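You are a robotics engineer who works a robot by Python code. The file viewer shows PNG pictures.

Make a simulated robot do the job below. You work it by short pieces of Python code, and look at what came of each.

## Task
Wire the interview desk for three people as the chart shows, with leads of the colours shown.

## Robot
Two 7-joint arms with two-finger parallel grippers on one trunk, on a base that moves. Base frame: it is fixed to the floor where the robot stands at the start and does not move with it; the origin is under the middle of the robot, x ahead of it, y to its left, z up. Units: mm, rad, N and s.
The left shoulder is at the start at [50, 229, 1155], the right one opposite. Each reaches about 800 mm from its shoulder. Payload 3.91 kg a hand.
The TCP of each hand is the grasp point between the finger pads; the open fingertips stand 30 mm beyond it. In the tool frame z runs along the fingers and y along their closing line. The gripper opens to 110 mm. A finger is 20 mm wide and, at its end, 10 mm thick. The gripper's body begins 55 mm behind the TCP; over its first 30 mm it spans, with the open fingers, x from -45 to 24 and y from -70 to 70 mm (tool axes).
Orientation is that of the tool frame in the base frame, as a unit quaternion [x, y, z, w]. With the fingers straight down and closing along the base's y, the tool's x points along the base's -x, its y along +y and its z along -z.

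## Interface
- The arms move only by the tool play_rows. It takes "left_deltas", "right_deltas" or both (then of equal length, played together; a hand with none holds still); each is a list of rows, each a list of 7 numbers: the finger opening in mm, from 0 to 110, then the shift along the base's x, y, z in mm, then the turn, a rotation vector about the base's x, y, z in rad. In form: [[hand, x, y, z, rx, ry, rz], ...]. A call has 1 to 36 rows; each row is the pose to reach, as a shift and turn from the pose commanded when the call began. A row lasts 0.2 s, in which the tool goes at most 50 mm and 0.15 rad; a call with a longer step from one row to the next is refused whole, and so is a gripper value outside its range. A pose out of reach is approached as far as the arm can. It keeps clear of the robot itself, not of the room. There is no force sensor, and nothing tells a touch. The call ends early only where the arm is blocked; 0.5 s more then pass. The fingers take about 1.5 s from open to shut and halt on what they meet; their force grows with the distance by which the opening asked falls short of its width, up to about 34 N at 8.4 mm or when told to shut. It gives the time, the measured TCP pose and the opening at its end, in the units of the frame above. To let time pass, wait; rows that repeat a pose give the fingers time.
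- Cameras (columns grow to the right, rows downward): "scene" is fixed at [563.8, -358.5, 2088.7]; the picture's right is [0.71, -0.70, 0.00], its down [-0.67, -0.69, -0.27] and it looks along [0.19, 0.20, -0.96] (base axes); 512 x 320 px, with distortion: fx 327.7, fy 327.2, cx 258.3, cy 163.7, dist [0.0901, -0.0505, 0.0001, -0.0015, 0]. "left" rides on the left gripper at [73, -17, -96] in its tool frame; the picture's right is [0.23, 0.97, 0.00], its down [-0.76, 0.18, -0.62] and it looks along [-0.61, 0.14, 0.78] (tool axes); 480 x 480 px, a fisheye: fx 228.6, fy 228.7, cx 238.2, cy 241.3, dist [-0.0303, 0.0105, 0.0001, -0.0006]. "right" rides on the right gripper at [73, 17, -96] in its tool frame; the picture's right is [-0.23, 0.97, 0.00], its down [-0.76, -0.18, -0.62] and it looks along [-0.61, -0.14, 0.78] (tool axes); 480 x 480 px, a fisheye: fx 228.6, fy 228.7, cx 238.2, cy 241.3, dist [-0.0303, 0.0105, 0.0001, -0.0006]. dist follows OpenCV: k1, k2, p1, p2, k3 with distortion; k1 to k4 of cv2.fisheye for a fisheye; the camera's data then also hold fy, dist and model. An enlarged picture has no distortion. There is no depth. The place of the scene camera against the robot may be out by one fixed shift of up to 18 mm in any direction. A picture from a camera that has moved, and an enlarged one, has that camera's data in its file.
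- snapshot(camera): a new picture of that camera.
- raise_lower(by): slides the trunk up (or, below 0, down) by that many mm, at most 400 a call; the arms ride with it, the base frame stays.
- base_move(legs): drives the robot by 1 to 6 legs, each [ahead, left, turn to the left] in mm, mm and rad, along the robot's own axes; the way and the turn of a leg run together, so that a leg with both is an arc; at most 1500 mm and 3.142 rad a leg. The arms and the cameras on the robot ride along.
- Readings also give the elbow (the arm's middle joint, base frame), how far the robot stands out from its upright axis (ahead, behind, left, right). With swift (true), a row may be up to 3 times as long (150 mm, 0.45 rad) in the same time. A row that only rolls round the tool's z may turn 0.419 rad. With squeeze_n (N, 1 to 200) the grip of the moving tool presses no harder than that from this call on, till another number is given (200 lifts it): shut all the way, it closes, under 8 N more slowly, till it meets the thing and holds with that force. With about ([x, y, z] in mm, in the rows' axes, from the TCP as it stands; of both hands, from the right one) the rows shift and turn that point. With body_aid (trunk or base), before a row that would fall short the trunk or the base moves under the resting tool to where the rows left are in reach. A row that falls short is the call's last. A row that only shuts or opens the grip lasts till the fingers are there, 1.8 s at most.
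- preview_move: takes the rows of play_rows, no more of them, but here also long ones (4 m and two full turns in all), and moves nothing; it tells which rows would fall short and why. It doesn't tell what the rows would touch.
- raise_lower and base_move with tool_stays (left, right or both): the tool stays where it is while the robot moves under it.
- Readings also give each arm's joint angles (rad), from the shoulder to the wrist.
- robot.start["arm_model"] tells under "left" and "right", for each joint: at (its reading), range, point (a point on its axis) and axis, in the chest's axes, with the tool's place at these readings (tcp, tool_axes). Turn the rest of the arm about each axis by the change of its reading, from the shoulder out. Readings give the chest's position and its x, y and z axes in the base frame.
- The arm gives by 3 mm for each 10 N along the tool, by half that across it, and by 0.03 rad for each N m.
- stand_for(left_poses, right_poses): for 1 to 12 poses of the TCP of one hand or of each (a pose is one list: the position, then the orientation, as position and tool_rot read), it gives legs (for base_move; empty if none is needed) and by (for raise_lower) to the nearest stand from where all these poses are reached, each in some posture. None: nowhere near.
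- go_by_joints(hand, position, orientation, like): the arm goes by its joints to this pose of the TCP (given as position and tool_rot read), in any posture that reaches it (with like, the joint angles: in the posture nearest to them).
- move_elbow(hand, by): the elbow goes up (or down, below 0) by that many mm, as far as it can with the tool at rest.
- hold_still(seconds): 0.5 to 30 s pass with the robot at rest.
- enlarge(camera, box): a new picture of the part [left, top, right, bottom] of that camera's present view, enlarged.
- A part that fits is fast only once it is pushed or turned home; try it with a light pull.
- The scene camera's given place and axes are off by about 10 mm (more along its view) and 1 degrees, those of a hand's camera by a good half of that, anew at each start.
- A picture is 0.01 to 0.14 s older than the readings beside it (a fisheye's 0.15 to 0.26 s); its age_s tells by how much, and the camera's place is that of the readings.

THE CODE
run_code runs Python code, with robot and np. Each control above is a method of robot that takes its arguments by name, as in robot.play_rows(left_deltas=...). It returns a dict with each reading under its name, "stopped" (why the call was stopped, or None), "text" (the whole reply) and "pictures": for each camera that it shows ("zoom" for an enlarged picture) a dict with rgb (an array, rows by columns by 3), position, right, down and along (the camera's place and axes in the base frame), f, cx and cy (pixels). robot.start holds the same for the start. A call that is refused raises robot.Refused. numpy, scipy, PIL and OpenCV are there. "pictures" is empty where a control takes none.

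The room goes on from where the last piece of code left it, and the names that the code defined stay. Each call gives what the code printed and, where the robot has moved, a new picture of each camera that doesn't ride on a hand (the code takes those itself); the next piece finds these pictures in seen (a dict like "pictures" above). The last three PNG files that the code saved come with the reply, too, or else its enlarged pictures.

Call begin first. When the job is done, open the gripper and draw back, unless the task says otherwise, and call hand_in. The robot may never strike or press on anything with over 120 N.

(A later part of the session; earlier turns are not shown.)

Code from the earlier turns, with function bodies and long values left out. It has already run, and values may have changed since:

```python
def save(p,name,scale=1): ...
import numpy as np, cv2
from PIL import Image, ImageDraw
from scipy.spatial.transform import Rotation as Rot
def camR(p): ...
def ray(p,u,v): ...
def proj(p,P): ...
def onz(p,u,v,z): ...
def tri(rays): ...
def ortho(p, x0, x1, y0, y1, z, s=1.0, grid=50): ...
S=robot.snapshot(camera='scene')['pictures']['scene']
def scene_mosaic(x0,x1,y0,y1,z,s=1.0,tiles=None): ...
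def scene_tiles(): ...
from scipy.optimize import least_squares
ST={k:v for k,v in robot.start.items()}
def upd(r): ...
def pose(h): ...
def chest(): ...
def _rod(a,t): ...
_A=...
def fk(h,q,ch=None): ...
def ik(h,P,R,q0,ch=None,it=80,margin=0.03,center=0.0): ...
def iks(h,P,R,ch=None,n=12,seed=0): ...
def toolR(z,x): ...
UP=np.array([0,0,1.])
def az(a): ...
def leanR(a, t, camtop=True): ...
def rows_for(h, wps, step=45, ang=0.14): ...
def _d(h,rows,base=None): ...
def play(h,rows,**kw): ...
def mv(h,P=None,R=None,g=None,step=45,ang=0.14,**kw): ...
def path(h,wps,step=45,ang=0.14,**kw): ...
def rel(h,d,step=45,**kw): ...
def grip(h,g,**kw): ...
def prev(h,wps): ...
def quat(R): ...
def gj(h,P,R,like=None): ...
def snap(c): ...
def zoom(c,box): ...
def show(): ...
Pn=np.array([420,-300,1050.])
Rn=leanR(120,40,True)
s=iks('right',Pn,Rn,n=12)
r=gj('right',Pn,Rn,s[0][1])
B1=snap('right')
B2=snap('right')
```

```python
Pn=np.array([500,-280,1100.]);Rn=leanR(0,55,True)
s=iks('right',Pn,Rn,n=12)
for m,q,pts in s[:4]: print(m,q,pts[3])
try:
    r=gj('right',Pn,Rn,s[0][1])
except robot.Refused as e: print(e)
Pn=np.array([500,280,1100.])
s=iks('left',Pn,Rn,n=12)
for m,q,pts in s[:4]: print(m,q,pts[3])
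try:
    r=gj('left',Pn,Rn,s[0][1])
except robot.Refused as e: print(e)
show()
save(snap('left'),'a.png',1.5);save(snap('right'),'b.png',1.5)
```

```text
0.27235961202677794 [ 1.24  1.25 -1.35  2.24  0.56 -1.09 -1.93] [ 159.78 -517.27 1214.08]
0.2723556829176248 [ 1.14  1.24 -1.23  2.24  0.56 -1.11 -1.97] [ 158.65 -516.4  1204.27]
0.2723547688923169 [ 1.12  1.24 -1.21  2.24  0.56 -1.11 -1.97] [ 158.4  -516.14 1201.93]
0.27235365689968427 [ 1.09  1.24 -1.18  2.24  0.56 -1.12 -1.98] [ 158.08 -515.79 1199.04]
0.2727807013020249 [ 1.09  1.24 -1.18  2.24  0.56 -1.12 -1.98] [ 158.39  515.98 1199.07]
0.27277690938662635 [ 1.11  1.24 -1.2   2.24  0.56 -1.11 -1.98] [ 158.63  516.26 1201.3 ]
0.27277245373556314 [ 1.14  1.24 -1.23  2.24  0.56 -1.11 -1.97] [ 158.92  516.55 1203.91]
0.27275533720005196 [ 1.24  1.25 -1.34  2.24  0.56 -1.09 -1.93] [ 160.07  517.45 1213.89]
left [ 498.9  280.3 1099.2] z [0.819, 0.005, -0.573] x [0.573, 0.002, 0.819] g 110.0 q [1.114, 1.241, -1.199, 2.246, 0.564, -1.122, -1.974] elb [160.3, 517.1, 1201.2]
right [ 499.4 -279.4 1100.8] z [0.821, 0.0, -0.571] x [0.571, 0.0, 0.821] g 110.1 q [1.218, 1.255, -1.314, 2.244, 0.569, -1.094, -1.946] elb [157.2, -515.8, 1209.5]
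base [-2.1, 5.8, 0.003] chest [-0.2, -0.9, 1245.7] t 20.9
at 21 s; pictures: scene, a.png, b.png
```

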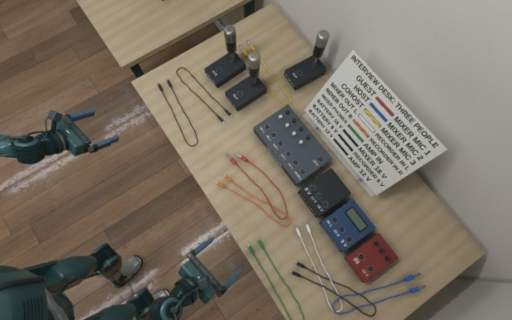

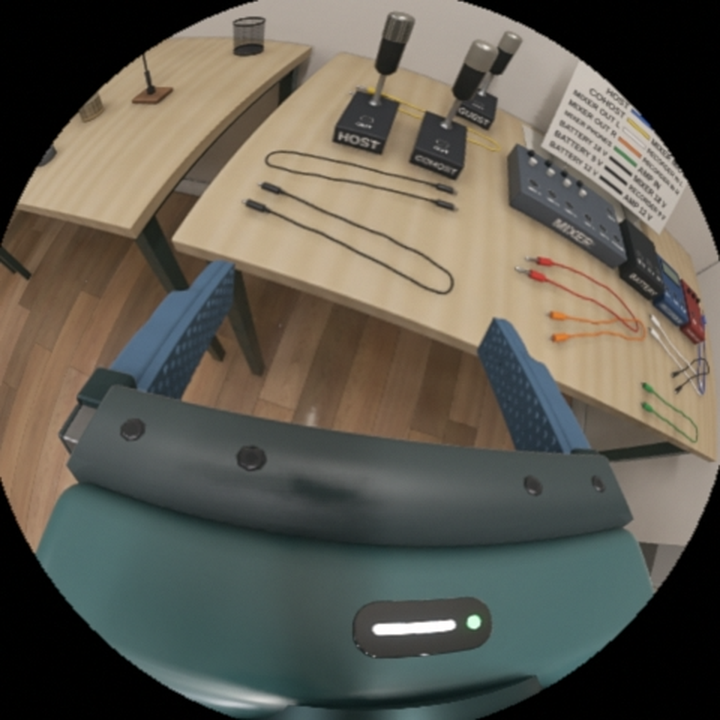

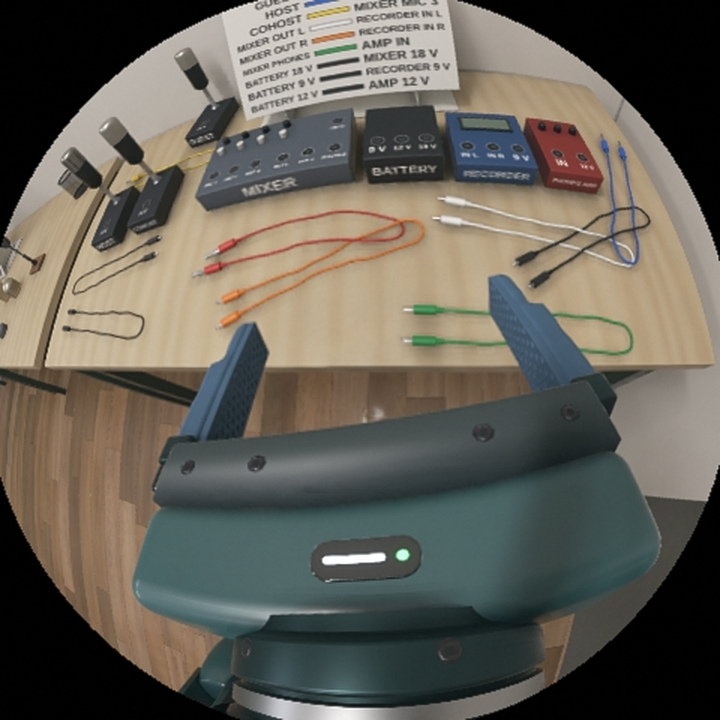

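```python
open('lib3.py','a').write('''
DA=-9.8
U=az(DA);V=az(DA+90)
def D(u,v,z): return U*u+V*v+UP*z
def uv(P): P=np.asarray(P); return np.array([P@U,P@V,P[...,2]]).T
def base_to(u,v,hd=None,**kw):
    x,y,th=ST['robot x, y, heading']; c=np.array(ST['chest position']); C=np.array(ST['chest axes']); th=np.arctan2(C[0,1],C[0,0])
    T=D(u,v,0); legs=[]
    if hd is not None and abs(np.radians(DA+hd)-th)>0.02:
        legs.append([0,0,float(np.radians(DA+hd)-th)]); th=np.radians(DA+hd)
    d=T[:2]-c[:2]
    legs.append([float(d[0]*np.cos(th)+d[1]*np.sin(th)),float(-d[0]*np.sin(th)+d[1]*np.cos(th)),0])
    r=upd(robot.base_move(legs=legs,**kw)); print('base at',uv(np.array(ST['chest position'])),ST['robot x, y, heading']); return r
''')
exec(open('lib3.py').read())
r=base_to(320,-50,0); show()
save(snap('left'),'a.png',1.5);save(snap('right'),'b.png',1.5)
```

```text
base at [ 321.71  -48.25 1244.7 ] [308.9, -103.4, -0.177]
left [ 850.7   83.2 1099.7] z [0.807, -0.143, -0.573] x [0.564, -0.101, 0.819] g 110.0 q [1.115, 1.241, -1.199, 2.244, 0.565, -1.122, -1.976] elb [560.1, 378.3, 1201.2]
right [ 751.7 -466.4 1100.5] z [0.808, -0.144, -0.572] x [0.563, -0.1, 0.821] g 110.1 q [1.218, 1.255, -1.314, 2.244, 0.569, -1.094, -1.946] elb [375.1, -636.5, 1212.0]
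base [308.9, -103.4, -0.177] chest [308.8, -102.3, 1244.7] t 23.8
at 24 s; pictures: scene, a.png, b.png
```

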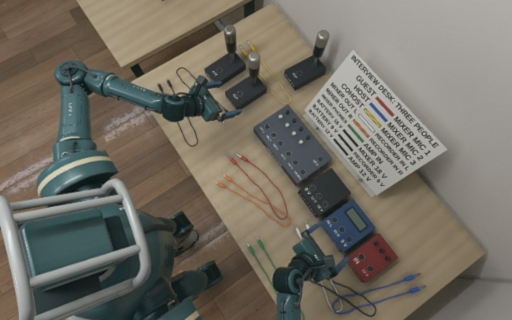

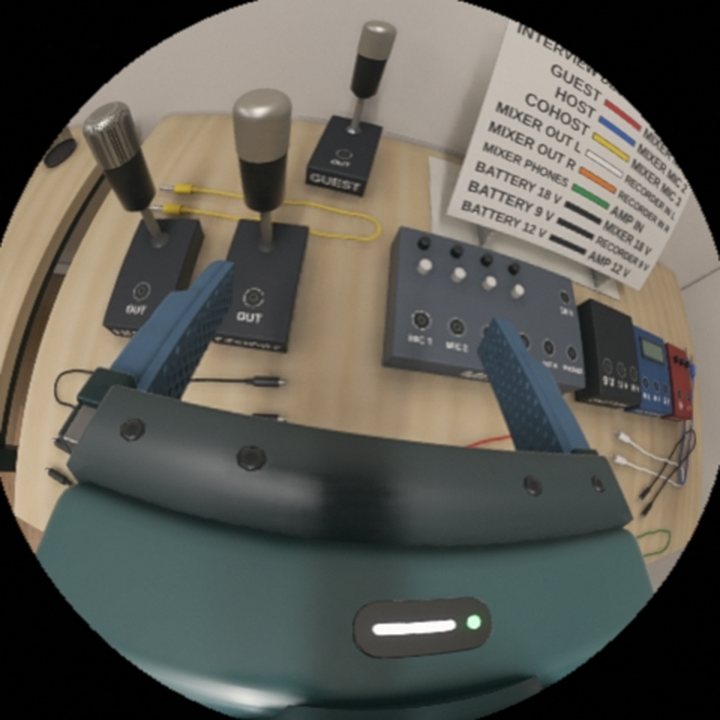

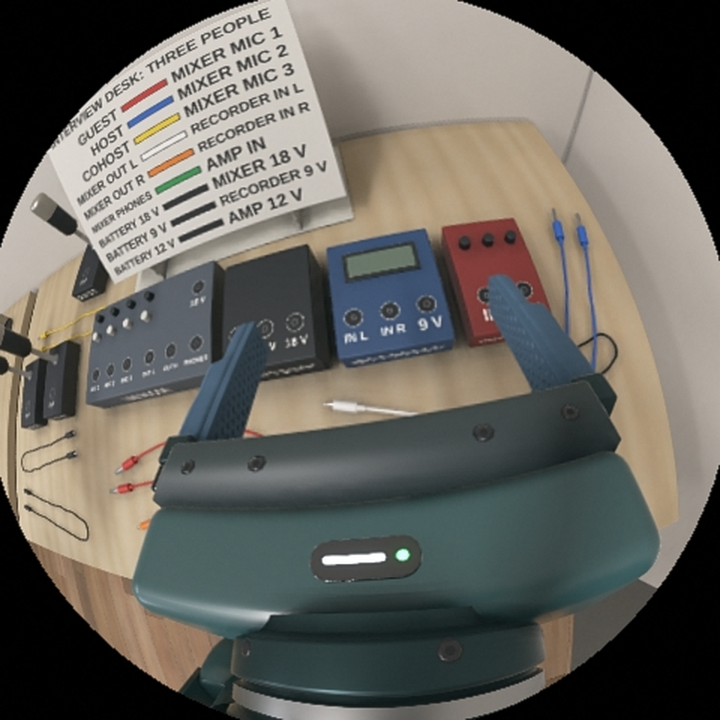

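```python
z=zoom('right',[220,180,300,260]); save(z,'a.png',1.5); print({k:(v if k!='rgb' else v.shape) for k,v in z.items()})
z=zoom('left',[265,190,345,270]); save(z,'b.png',1.5)
z=zoom('right',[200,240,260,300]); save(z,'c.png',1.5);print({k:(v if k!='rgb' else v.shape) for k,v in z.items()})
```

```text
{'position': array([ 713. , -478.1, 1214.3]), 'right': array([-0.3 , -0.94, -0.19]), 'down': array([-0.9 ,  0.34, -0.27]), 'along': array([ 0.32,  0.09, -0.94]), 'f': 1305.4, 'cx': 107.1, 'cy': 369.5, 'age_s': 0.19, 'rgb': (480, 480, 3)}
{'position': array([ 713. , -478.1, 1214.3]), 'right': array([-0.3 , -0.94, -0.19]), 'down': array([-0.9 ,  0.34, -0.27]), 'along': array([ 0.32,  0.09, -0.94]), 'f': 1767.6, 'cx': 306.3, 'cy': 10.1, 'age_s': 0.19, 'rgb': (480, 480, 3)}
at 24 s; pictures: a.png, b.png, c.png
```

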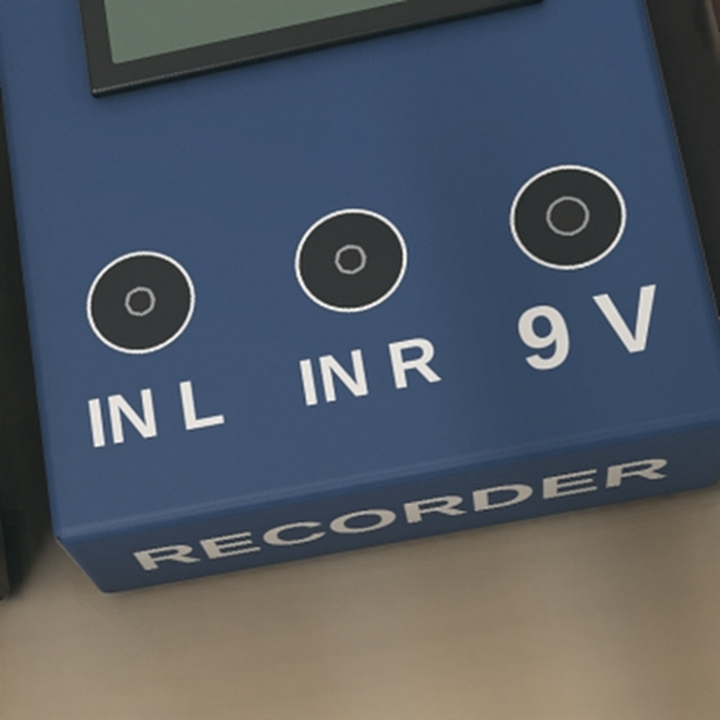

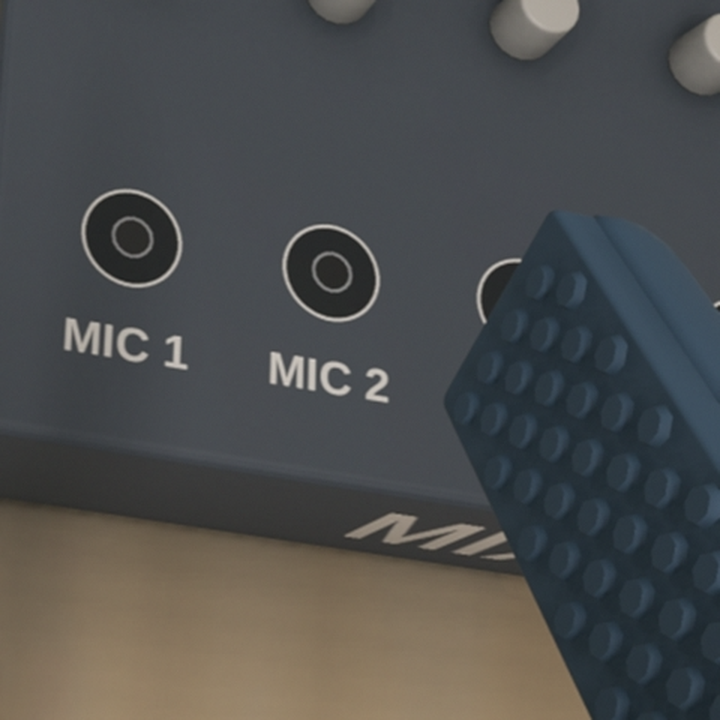

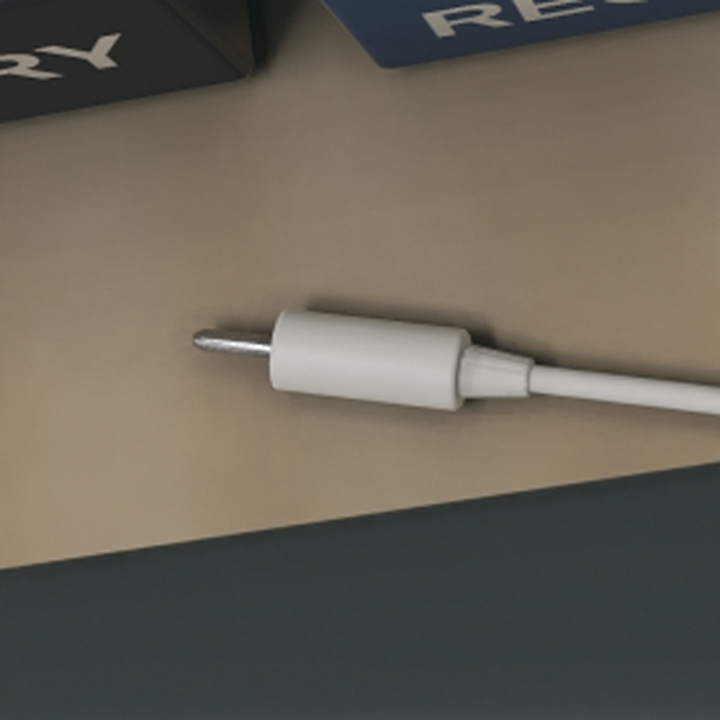

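```python
open('lib4.py','w').write('''
CAL={'left':np.zeros(6),'right':np.zeros(6),'scene':np.zeros(6)}
def corr(p,c,cal=None):
    k=CAL[c] if cal is None else cal
    q=dict(p); R=camR(p); q['position']=np.array(p['position'])+R@k[:3]; R=R@Rot.from_rotvec(k[3:6]).as_matrix()
    q['right'],q['down'],q['along']=R[:,0],R[:,1],R[:,2]; q['raw']=p; return q
def csnap(c): return corr(snap(c),c)
def czoom(c,box): return corr(zoom(c,box),c)
def look(c,P,half=20,full=None,minpx=None):
    full=csnap(c) if full is None else full
    P=np.asarray(P,float); u,v=proj(full,P); d=np.linalg.norm(P-full['position']); h=full['f']*half/d
    H,W=full['rgb'].shape[:2]
    hx=max(h*W/H,W/12 if minpx is None else minpx); hy=hx*H/W
    u=np.clip(u,hx,W-hx); v=np.clip(v,hy,H-hy)
    return czoom(c,[u-hx,v-hy,u+hx,v+hy])
def patch(p,P,half,s):
    g=(np.arange(int(2*half*s)+1))/s-half
    A,B=np.meshgrid(g,g); W=P+A[...,None]*(-V)+B[...,None]*(-U)
    q=proj(p,W).astype(np.float32)
    return cv2.remap(p['rgb'],q[...,0],q[...,1],cv2.INTER_LINEAR),W
RR=10.7
def ring(p,P,search=10,s=4,r0=None,dbg=False):
    r0=RR if r0 is None else r0
    half=search+r0+4
    im,W=patch(p,np.array(P,float),half,s); g=im.min(2).astype(np.float32)
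    best=None
    for r in ([r0] if search<8 else r0*np.array([.92,.96,1,1.04,1.08])):
        n=int((r0+3.5)*s); yy,xx=np.mgrid[-n:n+1,-n:n+1]/s; rr=np.hypot(xx,yy)
        T=(np.exp(-((rr-r)/0.6)**2)-0.5*np.exp(-((rr-r+1.5)/0.6)**2)-0.5*np.exp(-((rr-r-1.5)/0.6)**2)).astype(np.float32)
        m=cv2.matchTemplate(g,T,cv2.TM_CCORR); _,mx,_,loc=cv2.minMaxLoc(m)
        if best is None or mx>best[0]: best=(mx,loc[0]+n,loc[1]+n,r)
    _,cx,cy,r=best; C=W[cy,cx].copy()
    G=cv2.GaussianBlur(p['rgb'].min(2).astype(np.float32),(0,0),0.7)
    th=np.linspace(0,2*np.pi,90,endpoint=False); dirs=np.cos(th)[:,None]*U+np.sin(th)[:,None]*V
    ts=np.arange(-1.6,1.61,0.05)
    for it in range(2):
        q=proj(p,C+dirs[:,None,:]*(r+ts)[None,:,None]).astype(np.float32)
        pr=cv2.remap(G,q[...,0],q[...,1],cv2.INTER_LINEAR)
        base=np.maximum(pr[:,:6].mean(1),pr[:,-6:].mean(1)); amp=pr.max(1)-base
        w=np.clip(pr-(base+0.5*amp)[:,None],0,None); t=(w*ts).sum(1)/np.maximum(w.sum(1),1e-6)
        ok=amp>max(12,0.4*np.percentile(amp,80))
        if ok.sum()<30: return None
        A=np.c_[np.cos(th),np.sin(th),np.ones_like(th)]
        for k in range(3):
            x=np.linalg.lstsq(A[ok],t[ok],rcond=None)[0]; e=t-A@x; ok=ok&(np.abs(e)<max(0.25,2.5*e[ok].std()))
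        C=C+U*x[0]+V*x[1]; r=r+x[2]
    return dict(P=C,r=r,n=int(ok.sum()),sd=float(e[ok].std()),uv=proj(p,C))
def sheet(ims,name,cols=None,size=None):
    ims=[Image.fromarray(i['rgb']) if isinstance(i,dict) else (Image.fromarray(i) if isinstance(i,np.ndarray) else i) for i in ims]
    if size: ims=[i.resize((int(i.width*size/i.height),size),Image.LANCZOS) for i in ims]
    cols=cols or len(ims); w=max(i.width for i in ims); h=max(i.height for i in ims)
    S=Image.new('RGB',(w*cols,h*((len(ims)+cols-1)//cols)))
    for k,i in enumerate(ims): S.paste(i,((k%cols)*w,(k//cols)*h))
    S.save(name)
''')
exec(open('lib4.py').read())
px=dict(HOST=(326,463),COHOST=(480,477),GUEST=(598,205),MIC1=(681,501),MIC2=(730,509),MIC3=(779,516),OUTL=(836,524),OUTR=(885,532),PHONES=(936,539),M18=(951,443),B9=(1013,559),B12=(1055,567),B18=(1097,574),INL=(1166,594),INR=(1213,602),R9=(1259,610),AIN=(1336,626),A12=(1388,635))
SK={}
o=S['position']
for k,(u,v) in px.items():
    P=np.array([1400-v/1.1,600-u/1.1,852]); SK[k]=o+(P-o)*(890-o[2])/(852-o[2])
ims=[]
for c,names in (('left',['COHOST','GUEST','MIC1','MIC2','M18']),('right',['INL','INR','R9','PHONES','M18'])):
    f=csnap(c)
    for n in names:
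        z=look(c,SK[n],30,f); r=ring(z,SK[n],18); print(c,n,SK[n],r); ims.append(patch(z,SK[n],35,4)[0])
sheet(ims,'a.png',5)
```

```text
left COHOST [953.99 147.59 890.  ] None
left GUEST [1193.67   43.62  890.  ] None
left MIC1 [932.85 -29.52 890.  ] None
left MIC2 [925.8 -72.7 890. ] None
left M18 [ 983.95 -267.43  890.  ] None
right INL [ 850.9  -456.88  890.  ] {'P': array([ 868.3 , -458.19,  890.  ]), 'r': np.float64(9.679981709466071), 'n': 90, 'sd': 0.01133287869158314, 'uv': array([225.35, 186.71])}
right INR [ 843.85 -498.3   890.  ] {'P': array([ 861.48, -496.39,  890.  ]), 'r': np.float64(9.674787858245386), 'n': 90, 'sd': 0.011898341988684754, 'uv': array([201.34, 195.01])}
right R9 [ 836.8  -538.83  890.  ] {'P': array([ 854.46, -534.69,  890.  ]), 'r': np.float64(9.68817435532894), 'n': 90, 'sd': 0.010367412470475863, 'uv': array([183.46, 205.04])}
right PHONES [ 899.36 -254.22  890.  ] {'P': array([ 915.85, -263.82,  890.  ]), 'r': np.float64(9.890898801127745), 'n': 90, 'sd': 0.017762929410775494, 'uv': array([286.27, 195.36])}
right M18 [ 983.95 -267.43  890.  ] {'P': array([ 996.59, -276.21,  890.  ]), 'r': np.float64(9.899655211687715), 'n': 90, 'sd': 0.02144065987977122, 'uv': array([291.49, 235.26])}
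at 24 s; pictures: a.png
```

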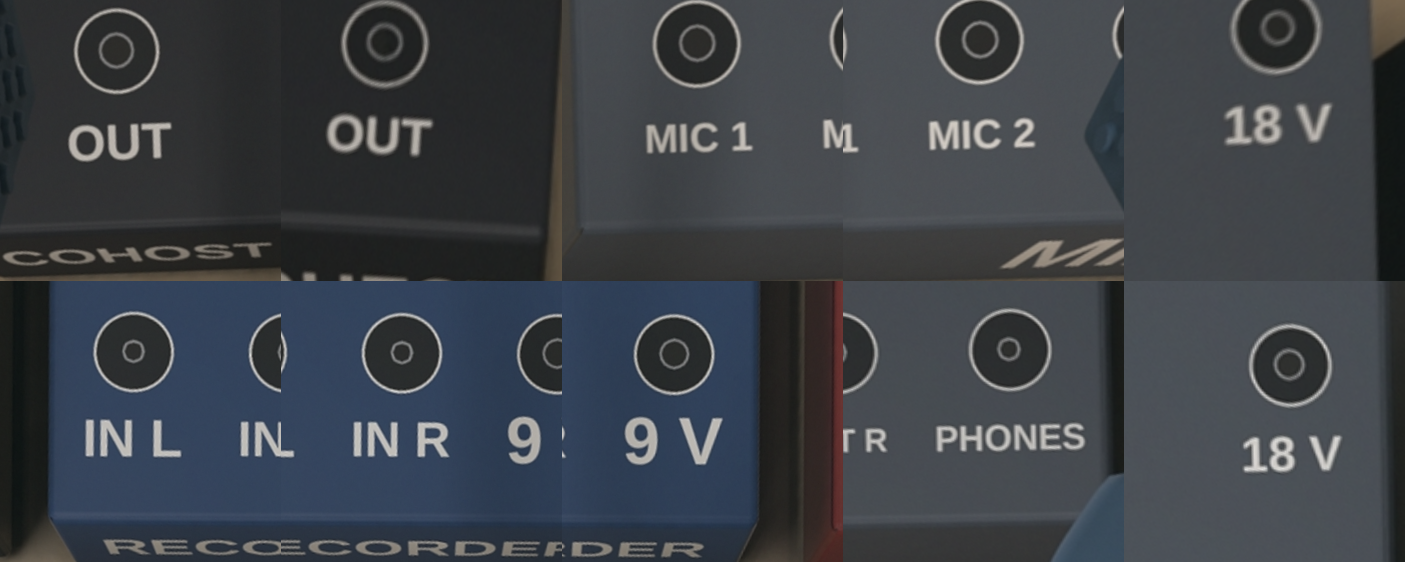

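```python
RR=10.3
for k in SK: SK[k]=SK[k]+np.array([22,-2,-10])
rs={}
for c in ('left','right'):
    f=csnap(c); 
    for n in ('M18','PHONES','MIC1','B18','INL'):
        z=look(c,SK[n],30,f); r=ring(z,SK[n],16)
        if r: rs.setdefault(n,[]).append(ray(z,*r['uv'])); print(c,n,r['P'],r['r'],r['n'])
for n in rs:
    if len(rs[n])==2: print(n,tri(rs[n]))
```

```text
left M18 [1017.06 -286.71  880.  ] 11.007872891418778 90
left PHONES [ 927.32 -273.25  880.  ] 10.967082396360668 90
left MIC1 [961.14 -36.55 880.  ] 10.88913086108989 90
left B18 [ 902.44 -400.01  880.  ] 11.252072416644957 90
right M18 [1005.5  -269.92  880.  ] 10.196473188473833 90
right PHONES [ 922.17 -257.17  880.  ] 10.187885871195085 90
right MIC1 [956.2  -35.91 880.  ] 10.27960897500643 90
right B18 [ 894.39 -393.54  880.  ] 10.430149406485814 90
right INL [ 872.94 -457.64  880.  ] 9.993274841914364 90
M18 (array([1006.19, -273.2 ,  887.55]), [5.55, 5.55])
PHONES (array([ 921.16, -261.92,  887.99]), [3.43, 3.43])
MIC1 (array([958.53, -35.58, 880.49]), [2.23, 2.23])
B18 (array([ 897.99, -394.11,  881.73]), [4.03, 4.03])
at 24 s; pictures: 069_zoom.png, 070_zoom.png, 071_zoom.png
```

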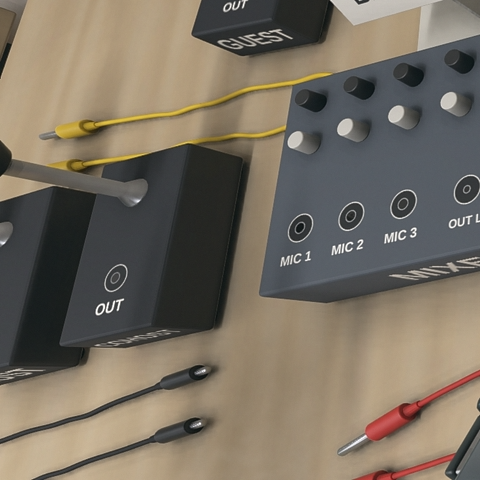

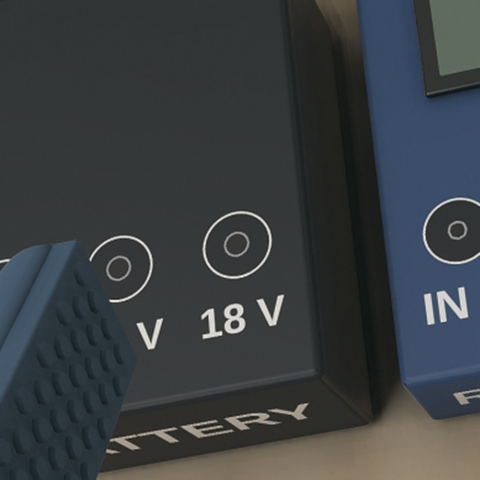

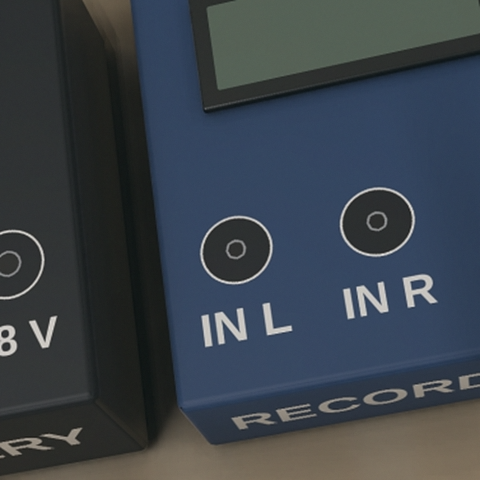

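```python
open('lib4.py','a').write('''
def atr(a,t,r): return leanR(a+DA,t,True)@Rot.from_rotvec([0,0,np.radians(r)]).as_matrix()
def get_atr(h,R=None,a0=None):
    R=pose(h)[1] if R is None else R; z=R[:,2]; t=np.degrees(np.arccos(np.clip(-z[2],-1,1)))
    a=np.degrees(np.arctan2(z[1],z[0]))-DA if (t>3 or a0 is None) else a0
    a=(a+180)%360-180
    M=leanR(a+DA,t,True).T@R; r=np.degrees(np.arctan2(M[1,0],M[0,0]))
    r=(r+90)%360-90 if h=='right' else (r+270)%360-270
    return np.array([a,t,r])
def rows_atr(h,wps,pt=(0,0,0),step=40,ang=0.13):
    # wps: (P of tool point pt, (a,t,r), grip)
    pt=np.array(pt,float); P0,R0=pose(h); Pp=P0+R0@pt; Ap=get_atr(h,a0=None if wps[0][1] is None else wps[0][1][0]); rows=[]
    for P,A,g in wps:
        P=Pp if P is None else np.array(P,float); A=Ap if A is None else np.array(A,float)
        for n in range(1,200):
            Rs=[atr(*(Ap+(A-Ap)*i/n)) for i in range(n+1)]; Ps=[Pp+(P-Pp)*i/n-Rs[i]@pt for i in range(n+1)]
            if all(np.linalg.norm(Ps[i+1]-Ps[i])<=step and np.linalg.norm(Rot.from_matrix(Rs[i+1]@Rs[i].T).as_rotvec())<=ang for i in range(n)): break
        rows+=[(Ps[i],Rs[i],g) for i in range(1,n+1)]; Pp,Ap=P,A
    return rows
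def simrows(h,rows,q=None,ch=None):
    q=np.array(ST[h+'_joint angles']) if q is None else q; rg=_A[h]['rg']; worst=0; mm=9; 
    for P,R,g in rows:
        q,e,pts=ik(h,P,R,q,ch,it=14,center=0.15); worst=max(worst,e); mm=min(mm,np.minimum(q-rg[:,0],rg[:,1]-q).min())
    return round(worst,1),round(mm,2),q,pts[3]
def go(h,P=None,A=None,g=None,pt=(0,0,0),step=40,ang=0.13,**kw):
    return play(h,rows_atr(h,[(P,A,g)],pt,step,ang),**kw)
def gos(h,wps,pt=(0,0,0),step=40,ang=0.13,**kw):
    return play(h,rows_atr(h,wps,pt,step,ang),**kw)
def shw(h):
    print(h,'uvz',uv(pose(h)[0]).round(1),'atr',get_atr(h).round(1),'g',ST[h+'_grip_width'],'q',ST[h+'_joint angles'],'elb',uv(np.array(ST[h+'_elbow'])).round())
OBS=[]
def visible(c,f,P):
    u,v=proj(f,P); 
    if np.hypot(u-238,v-241)>200: return False
    lim=(255+(u-80)*0.15) if c=='left' else (295-(u-110)*0.15)
    return v<lim-5 and v>25
def collect(c,names=None,search=12,dmax=420):
    robot.hold_still(seconds=0.5)
    f=csnap(c); out=[]; vid=len(set(o['vid'] for o in OBS))
    for n in (names or SK):
        if not visible(c,f,SK[n]) or np.linalg.norm(SK[n]-f['position'])>dmax: continue
        z=look(c,SK[n],24,f); r=ring(z,SK[n],search)
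        if r and r['n']>=80 and r['sd']<0.08:
            raw={k:v for k,v in z['raw'].items() if k!='rgb'}
            OBS.append(dict(c=c,n=n,vid=vid,p=raw,uv=r['uv'],r=r['r'],P=r['P'],pose=pose(c))); out.append(n)
    return out
''')
exec(open('lib4.py').read())
for k in SK: SK[k][2]=885
print(collect('right')); print(collect('left'))
for P,A in [((820,-300,1020),(0,55,0)),((850,-150,1000),(45,45,0)),((930,-220,1000),(90,45,0)),((930,-220,1010),(70,45,90)),((960,-250,1010),(80,35,180)),((960,-200,990),(30,25,180)),((930,-300,970),(0,35,180))]:
    rows=rows_atr('right',[(D(*P),A,None)]); s=simrows('right',rows); print(s)
    if s[0]>3: continue
    r=play('right',rows); shw('right')
    if r.get('bad'): break
    print(collect('right'))
save(snap('right'),'a.png')
```

```text
['B18', 'INL', 'INR', 'R9']
['HOST', 'COHOST', 'MIC1', 'MIC2']
(np.float64(0.0), np.float64(0.28), array([ 1.04,  1.12, -1.4 ,  2.18,  0.27, -1.08, -1.78]), array([ 400.85, -626.62, 1171.38]))
right uvz [ 821.5 -299.8 1019.4] atr [ 0.1 55.   0. ] g 110.1 q [1.042, 1.119, -1.4, 2.178, 0.267, -1.079, -1.78] elb [ 507. -549. 1173.]
['OUTR', 'PHONES', 'M18', 'B9', 'B12', 'B18', 'INL', 'INR', 'R9', 'AIN', 'A12']
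(np.float64(0.0), np.float64(0.35), array([ 1.5 ,  0.8 , -1.83,  1.85,  1.04, -0.55, -2.6 ]), array([ 508.87, -582.73, 1222.17]))
right uvz [ 851.6 -151.6 1002.7] atr [45.2 44.7  0.1] g 110.1 q [1.318, 0.812, -1.597, 1.838, 1.061, -0.672, -2.733] elb [ 591. -488. 1188.]
['MIC1', 'MIC2', 'MIC3', 'OUTL', 'OUTR', 'PHONES', 'M18', 'B9']
(np.float64(282.2), np.float64(0.03), array([ 1.85,  0.57, -2.3 ,  1.73,  1.37, -0.2 , -2.86]), array([ 550.65, -536.29, 1305.34]))
(np.float64(0.0), np.float64(0.26), array([ 1.08,  0.65, -1.01,  1.2 ,  1.72, -1.11, -2.49]), array([ 517.33, -548.89, 1131.56]))
right uvz [ 929.1 -217.  1010.1] atr [69.5 44.7 89.8] g 110.1 q [1.29, 0.712, -1.421, 1.216, 2.005, -0.927, -2.538] elb [ 611. -465. 1179.]
['MIC3', 'OUTL', 'OUTR', 'PHONES', 'M18', 'B9', 'B12', 'B18']
(np.float64(0.0), np.float64(0.6), array([ 1.24,  0.47, -1.03,  0.78,  1.66, -1.39, -1.22]), array([ 565.96, -507.8 , 1161.06]))
right uvz [ 960.2 -250.4 1007.6] atr [ 79.6  35.  179.9] g 110.1 q [1.457, 0.517, -1.646, 0.782, 2.187, -1.187, -1.295] elb [ 650. -414. 1211.]
['B9', 'B12']
(np.float64(0.0), np.float64(0.87), array([ 1.33,  0.51, -1.42,  1.2 ,  1.29, -1.09,  0.18]), array([ 565.46, -516.6 , 1180.98]))
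right uvz [ 958.8 -199.8  989.4] atr [ 30.8  25.1 180.2] g 110.1 q [1.667, 0.463, -2.04, 1.208, 1.73, -0.777, 0.19] elb [ 656. -401. 1262.]
[]
(np.float64(0.0), np.float64(0.67), array([ 1.31,  0.8 , -1.57,  1.55,  0.89, -0.97,  0.96]), array([ 502.37, -581.67, 1185.77]))
right uvz [ 931.2 -300.8  969.3] atr [  0.1  35.  180.6] g 110.1 q [1.696, 0.719, -2.145, 1.546, 1.049, -0.724, 1.185] elb [ 612. -468. 1264.]
[]
at 40 s; pictures: scene, a.png
```

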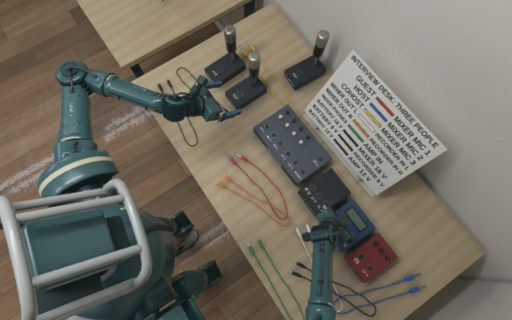

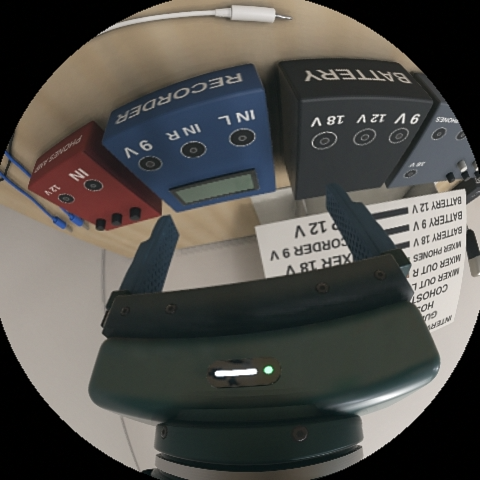

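```python
open('lib4.py','a').write('''
DEV=dict(HOST='h',COHOST='c',GUEST='g',MIC1='m',MIC2='m',MIC3='m',OUTL='m',OUTR='m',PHONES='m',M18='m',B9='b',B12='b',B18='b',INL='r',INR='r',R9='r',AIN='a',A12='a')
def ba(obs,sp=0.6,sa=0.002,verbose=True):
    global RR
    names=sorted(set(o['n'] for o in obs)); vids=sorted(set(o['vid'] for o in obs)); devs=sorted(set(DEV[n] for n in names))
    x0=np.r_[CAL['left'],CAL['right'],RR,np.concatenate([SK[n][:2] for n in names]),[np.mean([SK[n][2] for n in names if DEV[n]==d]) for d in devs],np.zeros(6*len(vids))]
    i1=13+2*len(names); i2=i1+len(devs)
    for o in obs:
        if 'dc' not in o:
            R=camR(o['p']); d=np.array([(o['uv'][0]-o['p']['cx'])/o['p']['f'],(o['uv'][1]-o['p']['cy'])/o['p']['f'],1]); o['dc']=d/np.linalg.norm(d); o['R']=R
            o['ang']=o['r']/np.linalg.norm(o['P']-o.get('cp',corr(o['p'],o['c'])['position']))
    ci=np.array([0 if o['c']=='left' else 1 for o in obs]); ni=np.array([names.index(o['n']) for o in obs]); di=np.array([devs.index(DEV[o['n']]) for o in obs]); vi=np.array([vids.index(o['vid']) for o in obs])
    R0=np.array([o['R'] for o in obs]); C0=np.array([o['p']['position'] for o in obs]); DC=np.array([o['dc'] for o in obs]); AN=np.array([o['ang'] for o in obs])
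    def f(x,parts=False):
        k=x[:12].reshape(2,6)[ci]; vv=x[i2:].reshape(-1,6); v=vv[vi]
        P=np.c_[x[13:i1].reshape(-1,2)[ni],x[i1:i2][di]]
        C=C0+np.einsum('nij,nj->ni',R0,k[:,:3])+v[:,:3]; R=Rot.from_rotvec(v[:,3:]).as_matrix()@R0@Rot.from_rotvec(k[:,3:]).as_matrix()
        d=np.einsum('nij,nj->ni',R,DC); w=P-C; L=np.linalg.norm(w,axis=1)
        e=np.cross(d,w/L[:,None]); er=AN*L/x[12]-1
        if parts: return e*L[:,None],er,vv
        return np.r_[e.ravel()/0.0006,er/0.006,(vv/np.array([sp]*3+[sa]*3)).ravel(),(x[:12].reshape(2,6)/np.array([6]*3+[0.012]*3)).ravel()]
    s=least_squares(f,x0,loss='soft_l1',x_scale='jac'); x=s.x
    CAL['left']=x[:6].copy();CAL['right']=x[6:12].copy();RR=x[12]
    for j,n in enumerate(names): SK[n]=np.r_[x[13+2*j:15+2*j],x[i1+devs.index(DEV[n])]]
    e,er,vv=f(x,True); sd=np.sqrt(np.diag(np.linalg.inv(s.jac.T@s.jac)))
    if verbose:
        for j,c in enumerate(('left','right')): print(c,CAL[c][:3].round(2),(CAL[c][3:]*1000).round(1),'sd',sd[6*j:6*j+3].round(2),(sd[6*j+3:6*j+6]*1000).round(1))
        print('RR',RR,'res mm',np.sqrt((e**2).sum(1).mean()),'rad',er.std(),'view',vv[:,:3].std(0),vv[:,3:].std(0)*1000)
        print({n:uv(SK[n]).round(1).tolist() for n in names})
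    return e,er,vv
''')
exec(open('lib4.py').read().split("DEV=dict")[0].split("def atr")[0].split("def corr")[0].replace("CAL=","_CAL="))
exec("DEV=dict"+open('lib4.py').read().split("DEV=dict")[1])
e,er,vv=ba(OBS)
print(collect('right',search=14))
e,er,vv=ba(OBS)
```

```text
left [ 1.53  2.98 11.63] [-5.2  0.7  1.2] sd [4.11 4.19 2.84] [11.3  9.7  8.4]
right [ -4.95   5.17 -10.21] [ 4.7 -2.7 -7.5] sd [1.35 1.4  1.51] [2.9 2.3 3.1]
RR 10.138669949444964 res mm 0.07251631158082429 rad 0.006413865330817579 view [ 0.5  10.71  0.4 ] [0.39 0.4  0.37]
{'A12': [934.9, -493.5, 883.4], 'AIN': [935.0, -446.8, 883.4], 'B12': [938.5, -197.9, 899.3], 'B18': [938.4, -234.4, 899.3], 'B9': [938.5, -161.1, 899.3], 'COHOST': [936.0, 308.7, 878.9], 'HOST': [924.4, 442.5, 878.5], 'INL': [936.3, -296.9, 883.7], 'INR': [936.4, -337.6, 883.7], 'M18': [1030.9, -90.0, 889.3], 'MIC1': [941.2, 130.8, 889.3], 'MIC2': [942.3, 88.3, 889.3], 'MIC3': [943.3, 45.5, 889.3], 'OUTL': [944.5, -5.1, 889.3], 'OUTR': [945.6, -47.6, 889.3], 'PHONES': [946.7, -92.2, 889.3], 'R9': [936.4, -378.3, 883.7]}
['B9', 'B12', 'B18', 'INL', 'INR', 'R9', 'AIN', 'A12']
left [ 0.05  1.31 10.19] [-2.7 -2.5  0.6] sd [3.9  3.76 2.48] [10.2  9.7  8.3]
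right [ -7.22   2.27 -11.67] [ 2.9 -0.5 -7. ] sd [0.49 1.15 0.91] [2.7 1.7 2.3]
RR 10.187125768247913 res mm 0.04894318304125814 rad 0.0026332644843040562 view [ 1.56 11.94  0.36] [0.89 0.59 0.38]
{'A12': [937.3, -493.3, 884.7], 'AIN': [937.3, -446.4, 884.7], 'B12': [941.4, -196.0, 899.3], 'B18': [941.4, -232.8, 899.3], 'B9': [941.3, -159.1, 899.3], 'COHOST': [938.2, 312.4, 879.3], 'HOST': [926.2, 446.7, 879.4], 'INL': [938.8, -295.9, 884.7], 'INR': [938.9, -336.7, 884.7], 'M18': [1034.1, -87.7, 889.4], 'MIC1': [943.7, 133.6, 889.4], 'MIC2': [944.8, 90.9, 889.4], 'MIC3': [945.9, 48.2, 889.4], 'OUTL': [947.1, -2.5, 889.4], 'OUTR': [948.3, -45.1, 889.4], 'PHONES': [949.4, -89.9, 889.4], 'R9': [938.9, -377.6, 884.7]}
at 41 s; pictures: scene, 172_zoom.png, 173_zoom.png, 174_zoom.png
```

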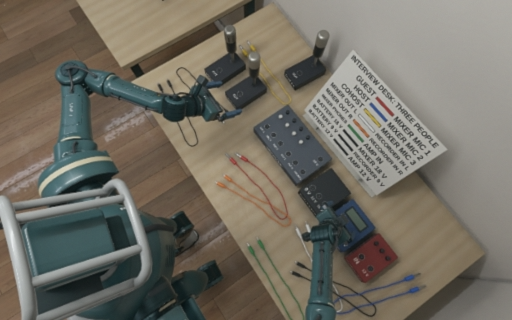

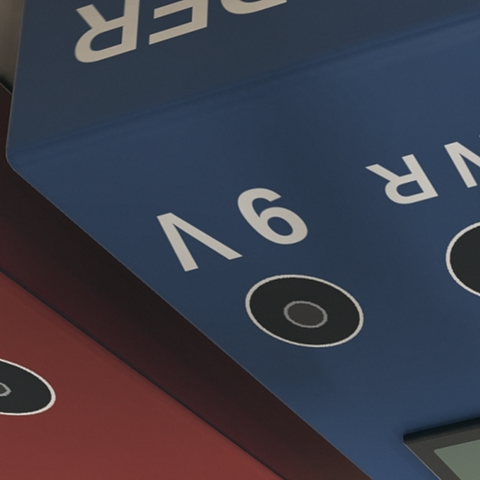

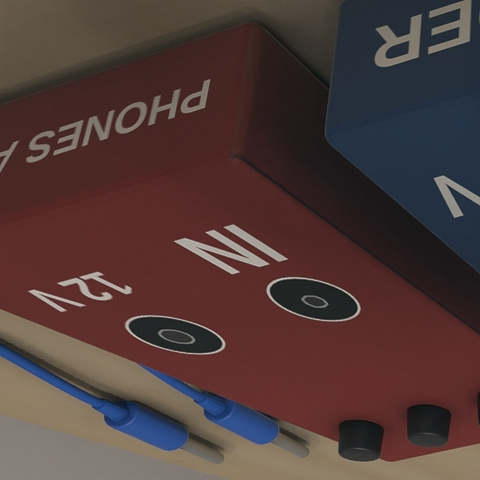

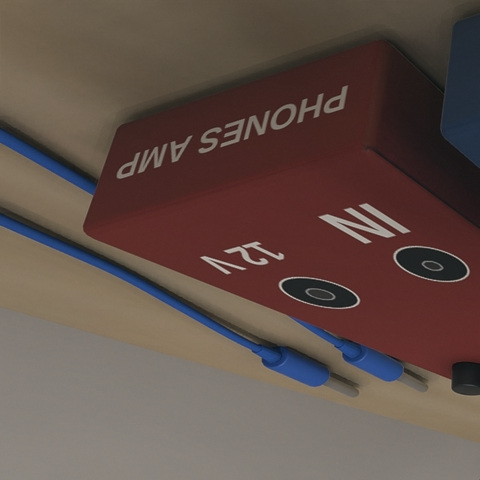

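```python
print(vv[:,:3].round(1))
vids=sorted(set(o['vid'] for o in OBS)); badv=[v for v,x in zip(vids,vv) if np.linalg.norm(x[:3])>10]
OBS[:]=[o for o in OBS if o['vid'] not in badv]
src=open('lib4.py').read().replace("vid=len(set(o['vid'] for o in OBS))","vid=max([o['vid'] for o in OBS]+[0])+1"); open('lib4.py','w').write(src)
exec("def collect"+src.split("def collect")[1].split("DEV=dict")[0])
e,er,vv=ba(OBS)
for P,A in [((930,-150,975),(10,40,180)),((940,-60,985),(40,35,180)),((940,-150,990),(45,35,230)),((920,-200,990),(20,40,120)),((900,-250,990),(0,40,70)),((900,-380,980),(-25,40,30)),((900,-330,960),(0,45,0)),((890,-150,980),(10,45,-20))]:
    rows=rows_atr('right',[(D(*P),A,None)]); s=simrows('right',rows)
    if s[0]>3: print('skip',s); continue
    r=play('right',rows); shw('right')
    if r.get('bad'): break
    print(collect('right',search=7.9))
e,er,vv=ba(OBS); print(vv[:,:3].round(1))
save(snap('right'),'a.png')
```

```text
[[ 0.   0.2 -0.1]
 [ 0.  -0.  -0.1]
 [-0.1 -0.2  0.6]
 [ 0.1 -0.5  0.1]
 [-0.3 -0.2  0.2]
 [ 4.3 34.  -0.2]
 [-0.4 -0.  -0.7]]
left [-1.2   0.9   9.41] [-2.1 -4.2  0.3] sd [3.99 3.72 2.44] [10.  10.   8.3]
right [ -7.35   1.51 -12.16] [ 1.7 -0.4 -6.4] sd [0.47 1.14 0.86] [2.8 1.7 2.3]
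RR 10.221078163429583 res mm 0.051076050587269745 rad 0.001459386801150838 view [0.13 0.14 0.31] [0.77 0.23 0.37]
{'A12': [937.9, -493.8, 884.0], 'AIN': [937.8, -446.8, 884.0], 'B12': [942.1, -195.4, 898.7], 'B18': [942.1, -232.4, 898.7], 'B9': [942.0, -158.4, 898.7], 'COHOST': [938.7, 314.7, 879.0], 'HOST': [926.6, 449.5, 879.3], 'INL': [939.4, -295.7, 884.0], 'INR': [939.4, -336.7, 884.0], 'M18': [1035.0, -86.9, 888.8], 'MIC1': [944.4, 135.3, 888.8], 'MIC2': [945.5, 92.5, 888.8], 'MIC3': [946.6, 49.7, 888.8], 'OUTL': [947.8, -1.2, 888.8], 'OUTR': [949.0, -44.0, 888.8], 'PHONES': [950.2, -89.0, 888.8], 'R9': [939.5, -377.7, 884.0]}
right uvz [ 928.4 -153.3  975.7] atr [  9.6  39.8 179.5] g 110.1 q [1.632, 0.443, -2.072, 1.541, 0.864, -0.784, 1.367] elb [ 657. -396. 1256.]
['OUTL', 'OUTR', 'PHONES', 'M18', 'B9', 'B12', 'B18', 'INL']
right uvz [942.1 -57.7 985.9] atr [ 40.4  35.3 180.4] g 110.1 q [1.628, 0.251, -2.033, 1.243, 1.541, -0.578, 0.389] elb [ 676. -341. 1254.]
['MIC1', 'MIC2', 'MIC3', 'OUTL', 'OUTR', 'PHONES', 'M18', 'B9']
right uvz [ 939.9 -149.7  989.4] atr [ 45.   34.7 229.6] g 110.1 q [1.63, 0.503, -1.991, 1.342, 1.707, -0.599, 0.883] elb [ 650. -412. 1251.]
['MIC3', 'OUTL', 'OUTR', 'PHONES', 'M18', 'B9', 'B12', 'B18', 'INL', 'INR']
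right uvz [ 919.3 -200.2  991.1] atr [ 20.3  40.1 120.2] g 110.1 q [1.761, 0.607, -2.189, 1.641, 0.99, -0.571, 0.065] elb [ 631. -443. 1280.]
['OUTL', 'OUTR', 'PHONES', 'M18', 'B9', 'B12', 'B18']
right uvz [ 897.4 -248.6  989.6] atr [-0.6 40.1 69.6] g 110.1 q [1.768, 0.674, -2.187, 1.761, 0.815, -0.843, -0.4] elb [ 621. -458. 1283.]
['M18', 'B9', 'B12', 'B18', 'INL', 'INR', 'R9']
right uvz [ 902.4 -381.6  980.2] atr [-24.5  39.9  30.6] g 110.1 q [1.726, 0.846, -2.175, 1.669, 0.822, -0.963, -0.97] elb [ 589. -501. 1267.]
['INR', 'R9', 'AIN', 'A12']
right uvz [ 898.9 -330.4  957.5] atr [-0.1 45.   0. ] g 110.1 q [1.627, 0.894, -2.145, 1.744, 0.552, -0.71, -1.639] elb [ 579. -512. 1244.]
['OUTL', 'OUTR', 'PHONES', 'M18', 'B9', 'B12', 'INL', 'INR', 'R9', 'AIN', 'A12']
right uvz [ 887.6 -151.1  983.3] atr [ 10.   45.3 -20.2] g 110.1 q [1.712, 0.489, -2.159, 1.773, 0.632, -0.853, -1.838] elb [ 653. -412. 1272.]
['MIC2', 'MIC3', 'OUTL', 'OUTR', 'PHONES', 'M18', 'B9', 'B12']
left [-1.07  0.86  9.2 ] [-2.  -3.8 -0. ] sd [3.7  3.65 2.15] [10.   9.6  7.5]
right [ -7.04   1.88 -12.09] [ 2.8 -1.3 -6.4] sd [0.27 0.56 0.64] [1.1 1.1 1.3]
RR 10.224525656849194 res mm 0.04769994242406628 rad 0.0020778332053940384 view [0.43 0.38 0.46] [1.   0.66 0.55]
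{'A12': [938.0, -494.1, 883.7], 'AIN': [938.0, -447.1, 883.7], 'B12': [942.1, -195.7, 898.9], 'B18': [942.1, -232.7, 898.9], 'B9': [942.1, -158.8, 898.9], 'COHOST': [938.8, 314.5, 879.1], 'HOST': [926.7, 449.3, 879.3], 'INL': [939.6, -295.9, 883.8], 'INR': [939.6, -336.9, 883.8], 'M18': [1035.1, -87.1, 889.0], 'MIC1': [944.5, 135.0, 889.0], 'MIC2': [945.6, 92.2, 889.0], 'MIC3': [946.7, 49.3, 889.0], 'OUTL': [948.0, -1.5, 889.0], 'OUTR': [949.1, -44.4, 889.0], 'PHONES': [950.3, -89.3, 889.0], 'R9': [939.7, -377.9, 883.8]}
[[-0.   0.1 -0.1]
 [ 0.   0.  -0.1]
 [-0.1 -0.1  0.4]
 [ 0.2 -0.3  0.1]
 [ 0.1 -0.1  0.4]
 [ 0.2 -0.4 -0.9]
 [ 0.7  0.3  0.2]
 [ 0.  -0.2 -0.3]
 [-1.2  1.2  0.2]
 [-0.6 -0.1  0.5]
 [-0.1  0.3  0.1]
 [ 0.4 -0.2 -0. ]
 [ 0.1  0.3 -1.3]
 [-0.3 -0.2 -0.2]]
at 60 s; pictures: scene, a.png
```

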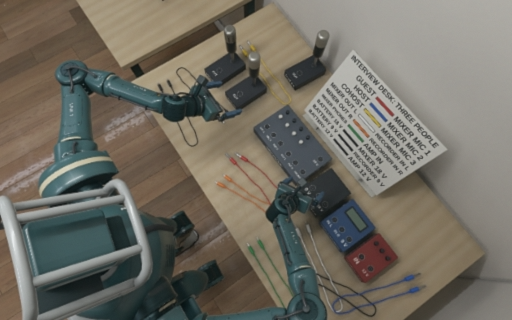

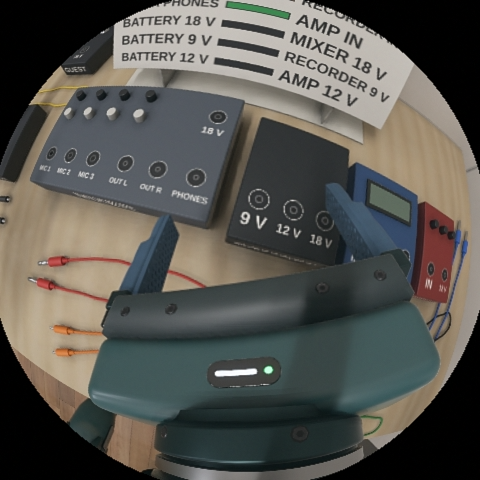

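```python
go('right',D(760,-430,1080),(0,50,0)); shw('right')
for P,A in [((800,180,1050),(0,55,0)),((880,90,970),(0,45,0)),((890,40,980),(-35,45,-30)),((920,40,990),(-45,40,-100)),((930,40,985),(-45,35,-180)),((930,60,975),(-10,40,-180)),((930,20,985),(-20,35,-230)),((920,60,990),(-5,40,-120)),((900,100,990),(10,40,-60)),((870,200,980),(10,50,0)),((850,250,1000),(10,55,0))]:
    rows=rows_atr('left',[(D(*P),A,None)]); s=simrows('left',rows)
    if s[0]>3: print('skip',s); continue
    r=play('left',rows); shw('left')
    if r.get('bad'): break
    print(collect('left',search=14))
    e,er,vv=ba(OBS,verbose=False)
e,er,vv=ba(OBS); print(vv[:,:3].round(1))
save(snap('left'),'a.png')
```

```text
right uvz [ 761.5 -426.1 1080.5] atr [ 0.2 49.8  0.3] g 110.1 q [1.977, 1.662, -2.105, 2.292, 0.81, -0.848, -2.229] elb [ 366. -590. 1228.]
left uvz [ 801.6  179.8 1050. ] atr [ 0.3 55.1  0.1] g 110.0 q [1.023, 1.114, -1.285, 2.318, 0.333, -1.258, -1.806] elb [ 509.  449. 1165.]
['HOST', 'COHOST', 'MIC1', 'MIC2', 'MIC3', 'OUTL', 'OUTR']
left uvz [879.7  89.4 970.5] atr [-0.  45.1  0.2] g 110.0 q [1.044, 0.66, -1.349, 1.827, 0.407, -1.26, -1.89] elb [ 603.  355. 1115.]
['MIC1', 'MIC2', 'MIC3', 'OUTL', 'OUTR', 'PHONES', 'M18', 'B9', 'B12']
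left uvz [888.6  39.9 980.3] atr [-35.3  44.9 -30.4] g 110.0 q [1.047, 0.679, -1.278, 1.728, 0.819, -0.867, -2.105] elb [ 599.  358. 1118.]
['MIC1', 'MIC2', 'MIC3', 'OUTL', 'OUTR', 'PHONES', 'M18', 'B9', 'B12', 'B18']
left uvz [918.3  40.  988.5] atr [ -44.9   39.8 -100.2] g 110.0 q [0.991, 0.546, -1.033, 1.503, 1.059, -1.026, -1.388] elb [ 611.  325. 1099.]
['MIC2', 'MIC3', 'OUTL', 'OUTR', 'PHONES', 'M18', 'B9', 'B12']
left uvz [932.2  40.1 984.1] atr [ -44.6   34.7 -179.5] g 110.0 q [0.923, 0.408, -0.836, 1.395, 0.953, -1.225, -0.112] elb [ 617.  289. 1075.]
['MIC2', 'MIC3', 'OUTL', 'OUTR', 'PHONES', 'M18']
left uvz [927.7  60.9 974.7] atr [ -10.    40.1 -180. ] g 110.0 q [0.792, 0.38, -0.819, 1.573, 0.417, -1.293, 0.616] elb [ 595.  282. 1045.]
['MIC1', 'MIC2', 'MIC3', 'OUTL', 'OUTR', 'PHONES', 'M18']
left uvz [931.1  18.1 985.4] atr [ -20.6   35.2 -230.5] g 110.0 q [0.757, 0.157, -0.6, 1.464, 0.396, -1.415, 1.14] elb [ 599.  216. 1028.]
['MIC3', 'OUTL', 'OUTR', 'PHONES', 'M18']
left uvz [919.7  61.7 991.5] atr [  -5.3   40.  -119.8] g 110.0 q [0.983, 0.487, -1.091, 1.628, 0.518, -1.302, -0.147] elb [ 617.  307. 1094.]
['MIC1', 'MIC2', 'MIC3', 'OUTL', 'M18']
left uvz [900.7  98.2 989.4] atr [  9.9  40.1 -60.2] g 110.0 q [1.155, 0.595, -1.36, 1.716, 0.555, -1.384, -0.775] elb [ 623.  336. 1133.]
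['MIC1', 'MIC2', 'MIC3', 'OUTL', 'M18']
left uvz [870.2 202.4 980.6] atr [ 9.7 49.8 -0.5] g 110.0 q [1.265, 0.946, -1.653, 1.943, 0.375, -1.147, -1.607] elb [ 568.  417. 1180.]
['COHOST', 'GUEST', 'MIC1', 'MIC3', 'OUTL', 'OUTR', 'PHONES', 'M18']
left uvz [851.5 250.1 999.9] atr [ 9.9 55.2  0.1] g 110.0 q [1.267, 1.126, -1.674, 2.051, 0.253, -1.077, -1.578] elb [ 522.  450. 1191.]
['HOST', 'COHOST', 'MIC3', 'OUTL', 'OUTR']
left [-2.85  1.04  6.61] [-2.8 -2.9  2.1] sd [0.3  0.45 0.54] [1.1 0.9 1. ]
right [ -6.97   1.96 -12.4 ] [ 3.1 -1.6 -5.9] sd [0.26 0.42 0.53] [1.  0.9 0.9]
RR 10.24944395428057 res mm 0.047925507101336556 rad 0.002400160565307696 view [0.46 0.39 0.55] [0.98 0.6  0.8 ]
{'A12': [938.0, -494.7, 883.5], 'AIN': [938.0, -447.5, 883.5], 'B12': [942.2, -195.7, 898.8], 'B18': [942.2, -232.7, 898.8], 'B9': [942.3, -158.6, 898.8], 'COHOST': [938.9, 316.1, 879.9], 'GUEST': [1193.6, 256.7, 879.9], 'HOST': [927.2, 451.5, 879.7], 'INL': [939.7, -296.0, 883.7], 'INR': [939.7, -337.1, 883.7], 'M18': [1035.5, -86.9, 888.9], 'MIC1': [944.9, 136.0, 888.9], 'MIC2': [946.0, 93.0, 888.9], 'MIC3': [947.1, 50.0, 888.9], 'OUTL': [948.3, -1.0, 888.9], 'OUTR': [949.4, -44.0, 888.9], 'PHONES': [950.5, -89.0, 888.9], 'R9': [939.7, -378.2, 883.7]}
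[[-0.1  0.   0.1]
 [ 0.7 -0.1 -0.7]
 [-0.2 -0.1  0.5]
 [ 0.2 -0.2  0.1]
 [ 0.2 -0.   0.5]
 [ 0.3 -0.6 -0.9]
 [ 0.8  0.4  0.2]
 [ 0.3 -0.  -0.2]
 [-1.   1.2  0.2]
 [-0.5 -0.1  0.6]
 [-0.   0.3  0.2]
 [ 0.4 -0.4  0. ]
 [ 0.1  0.2 -1.3]
 [-0.3 -0.1 -0.2]
 [-0.4 -0.3  0.5]
 [ 0.6  0.5 -0.4]
 [-0.7 -0.2  0.7]
 [ 0.7 -0.  -0.2]
 [-0.1  0.4  0.5]
 [-0.3 -0.5  0.5]
 [ 0.4  0.1 -0.4]
 [-0.2  0.2 -0.3]
 [-0.6  0.6 -0.6]
 [ 0.  -0.3 -1.2]
 [-0.4 -0.3  0.4]]
at 88 s; pictures: scene, a.png
```

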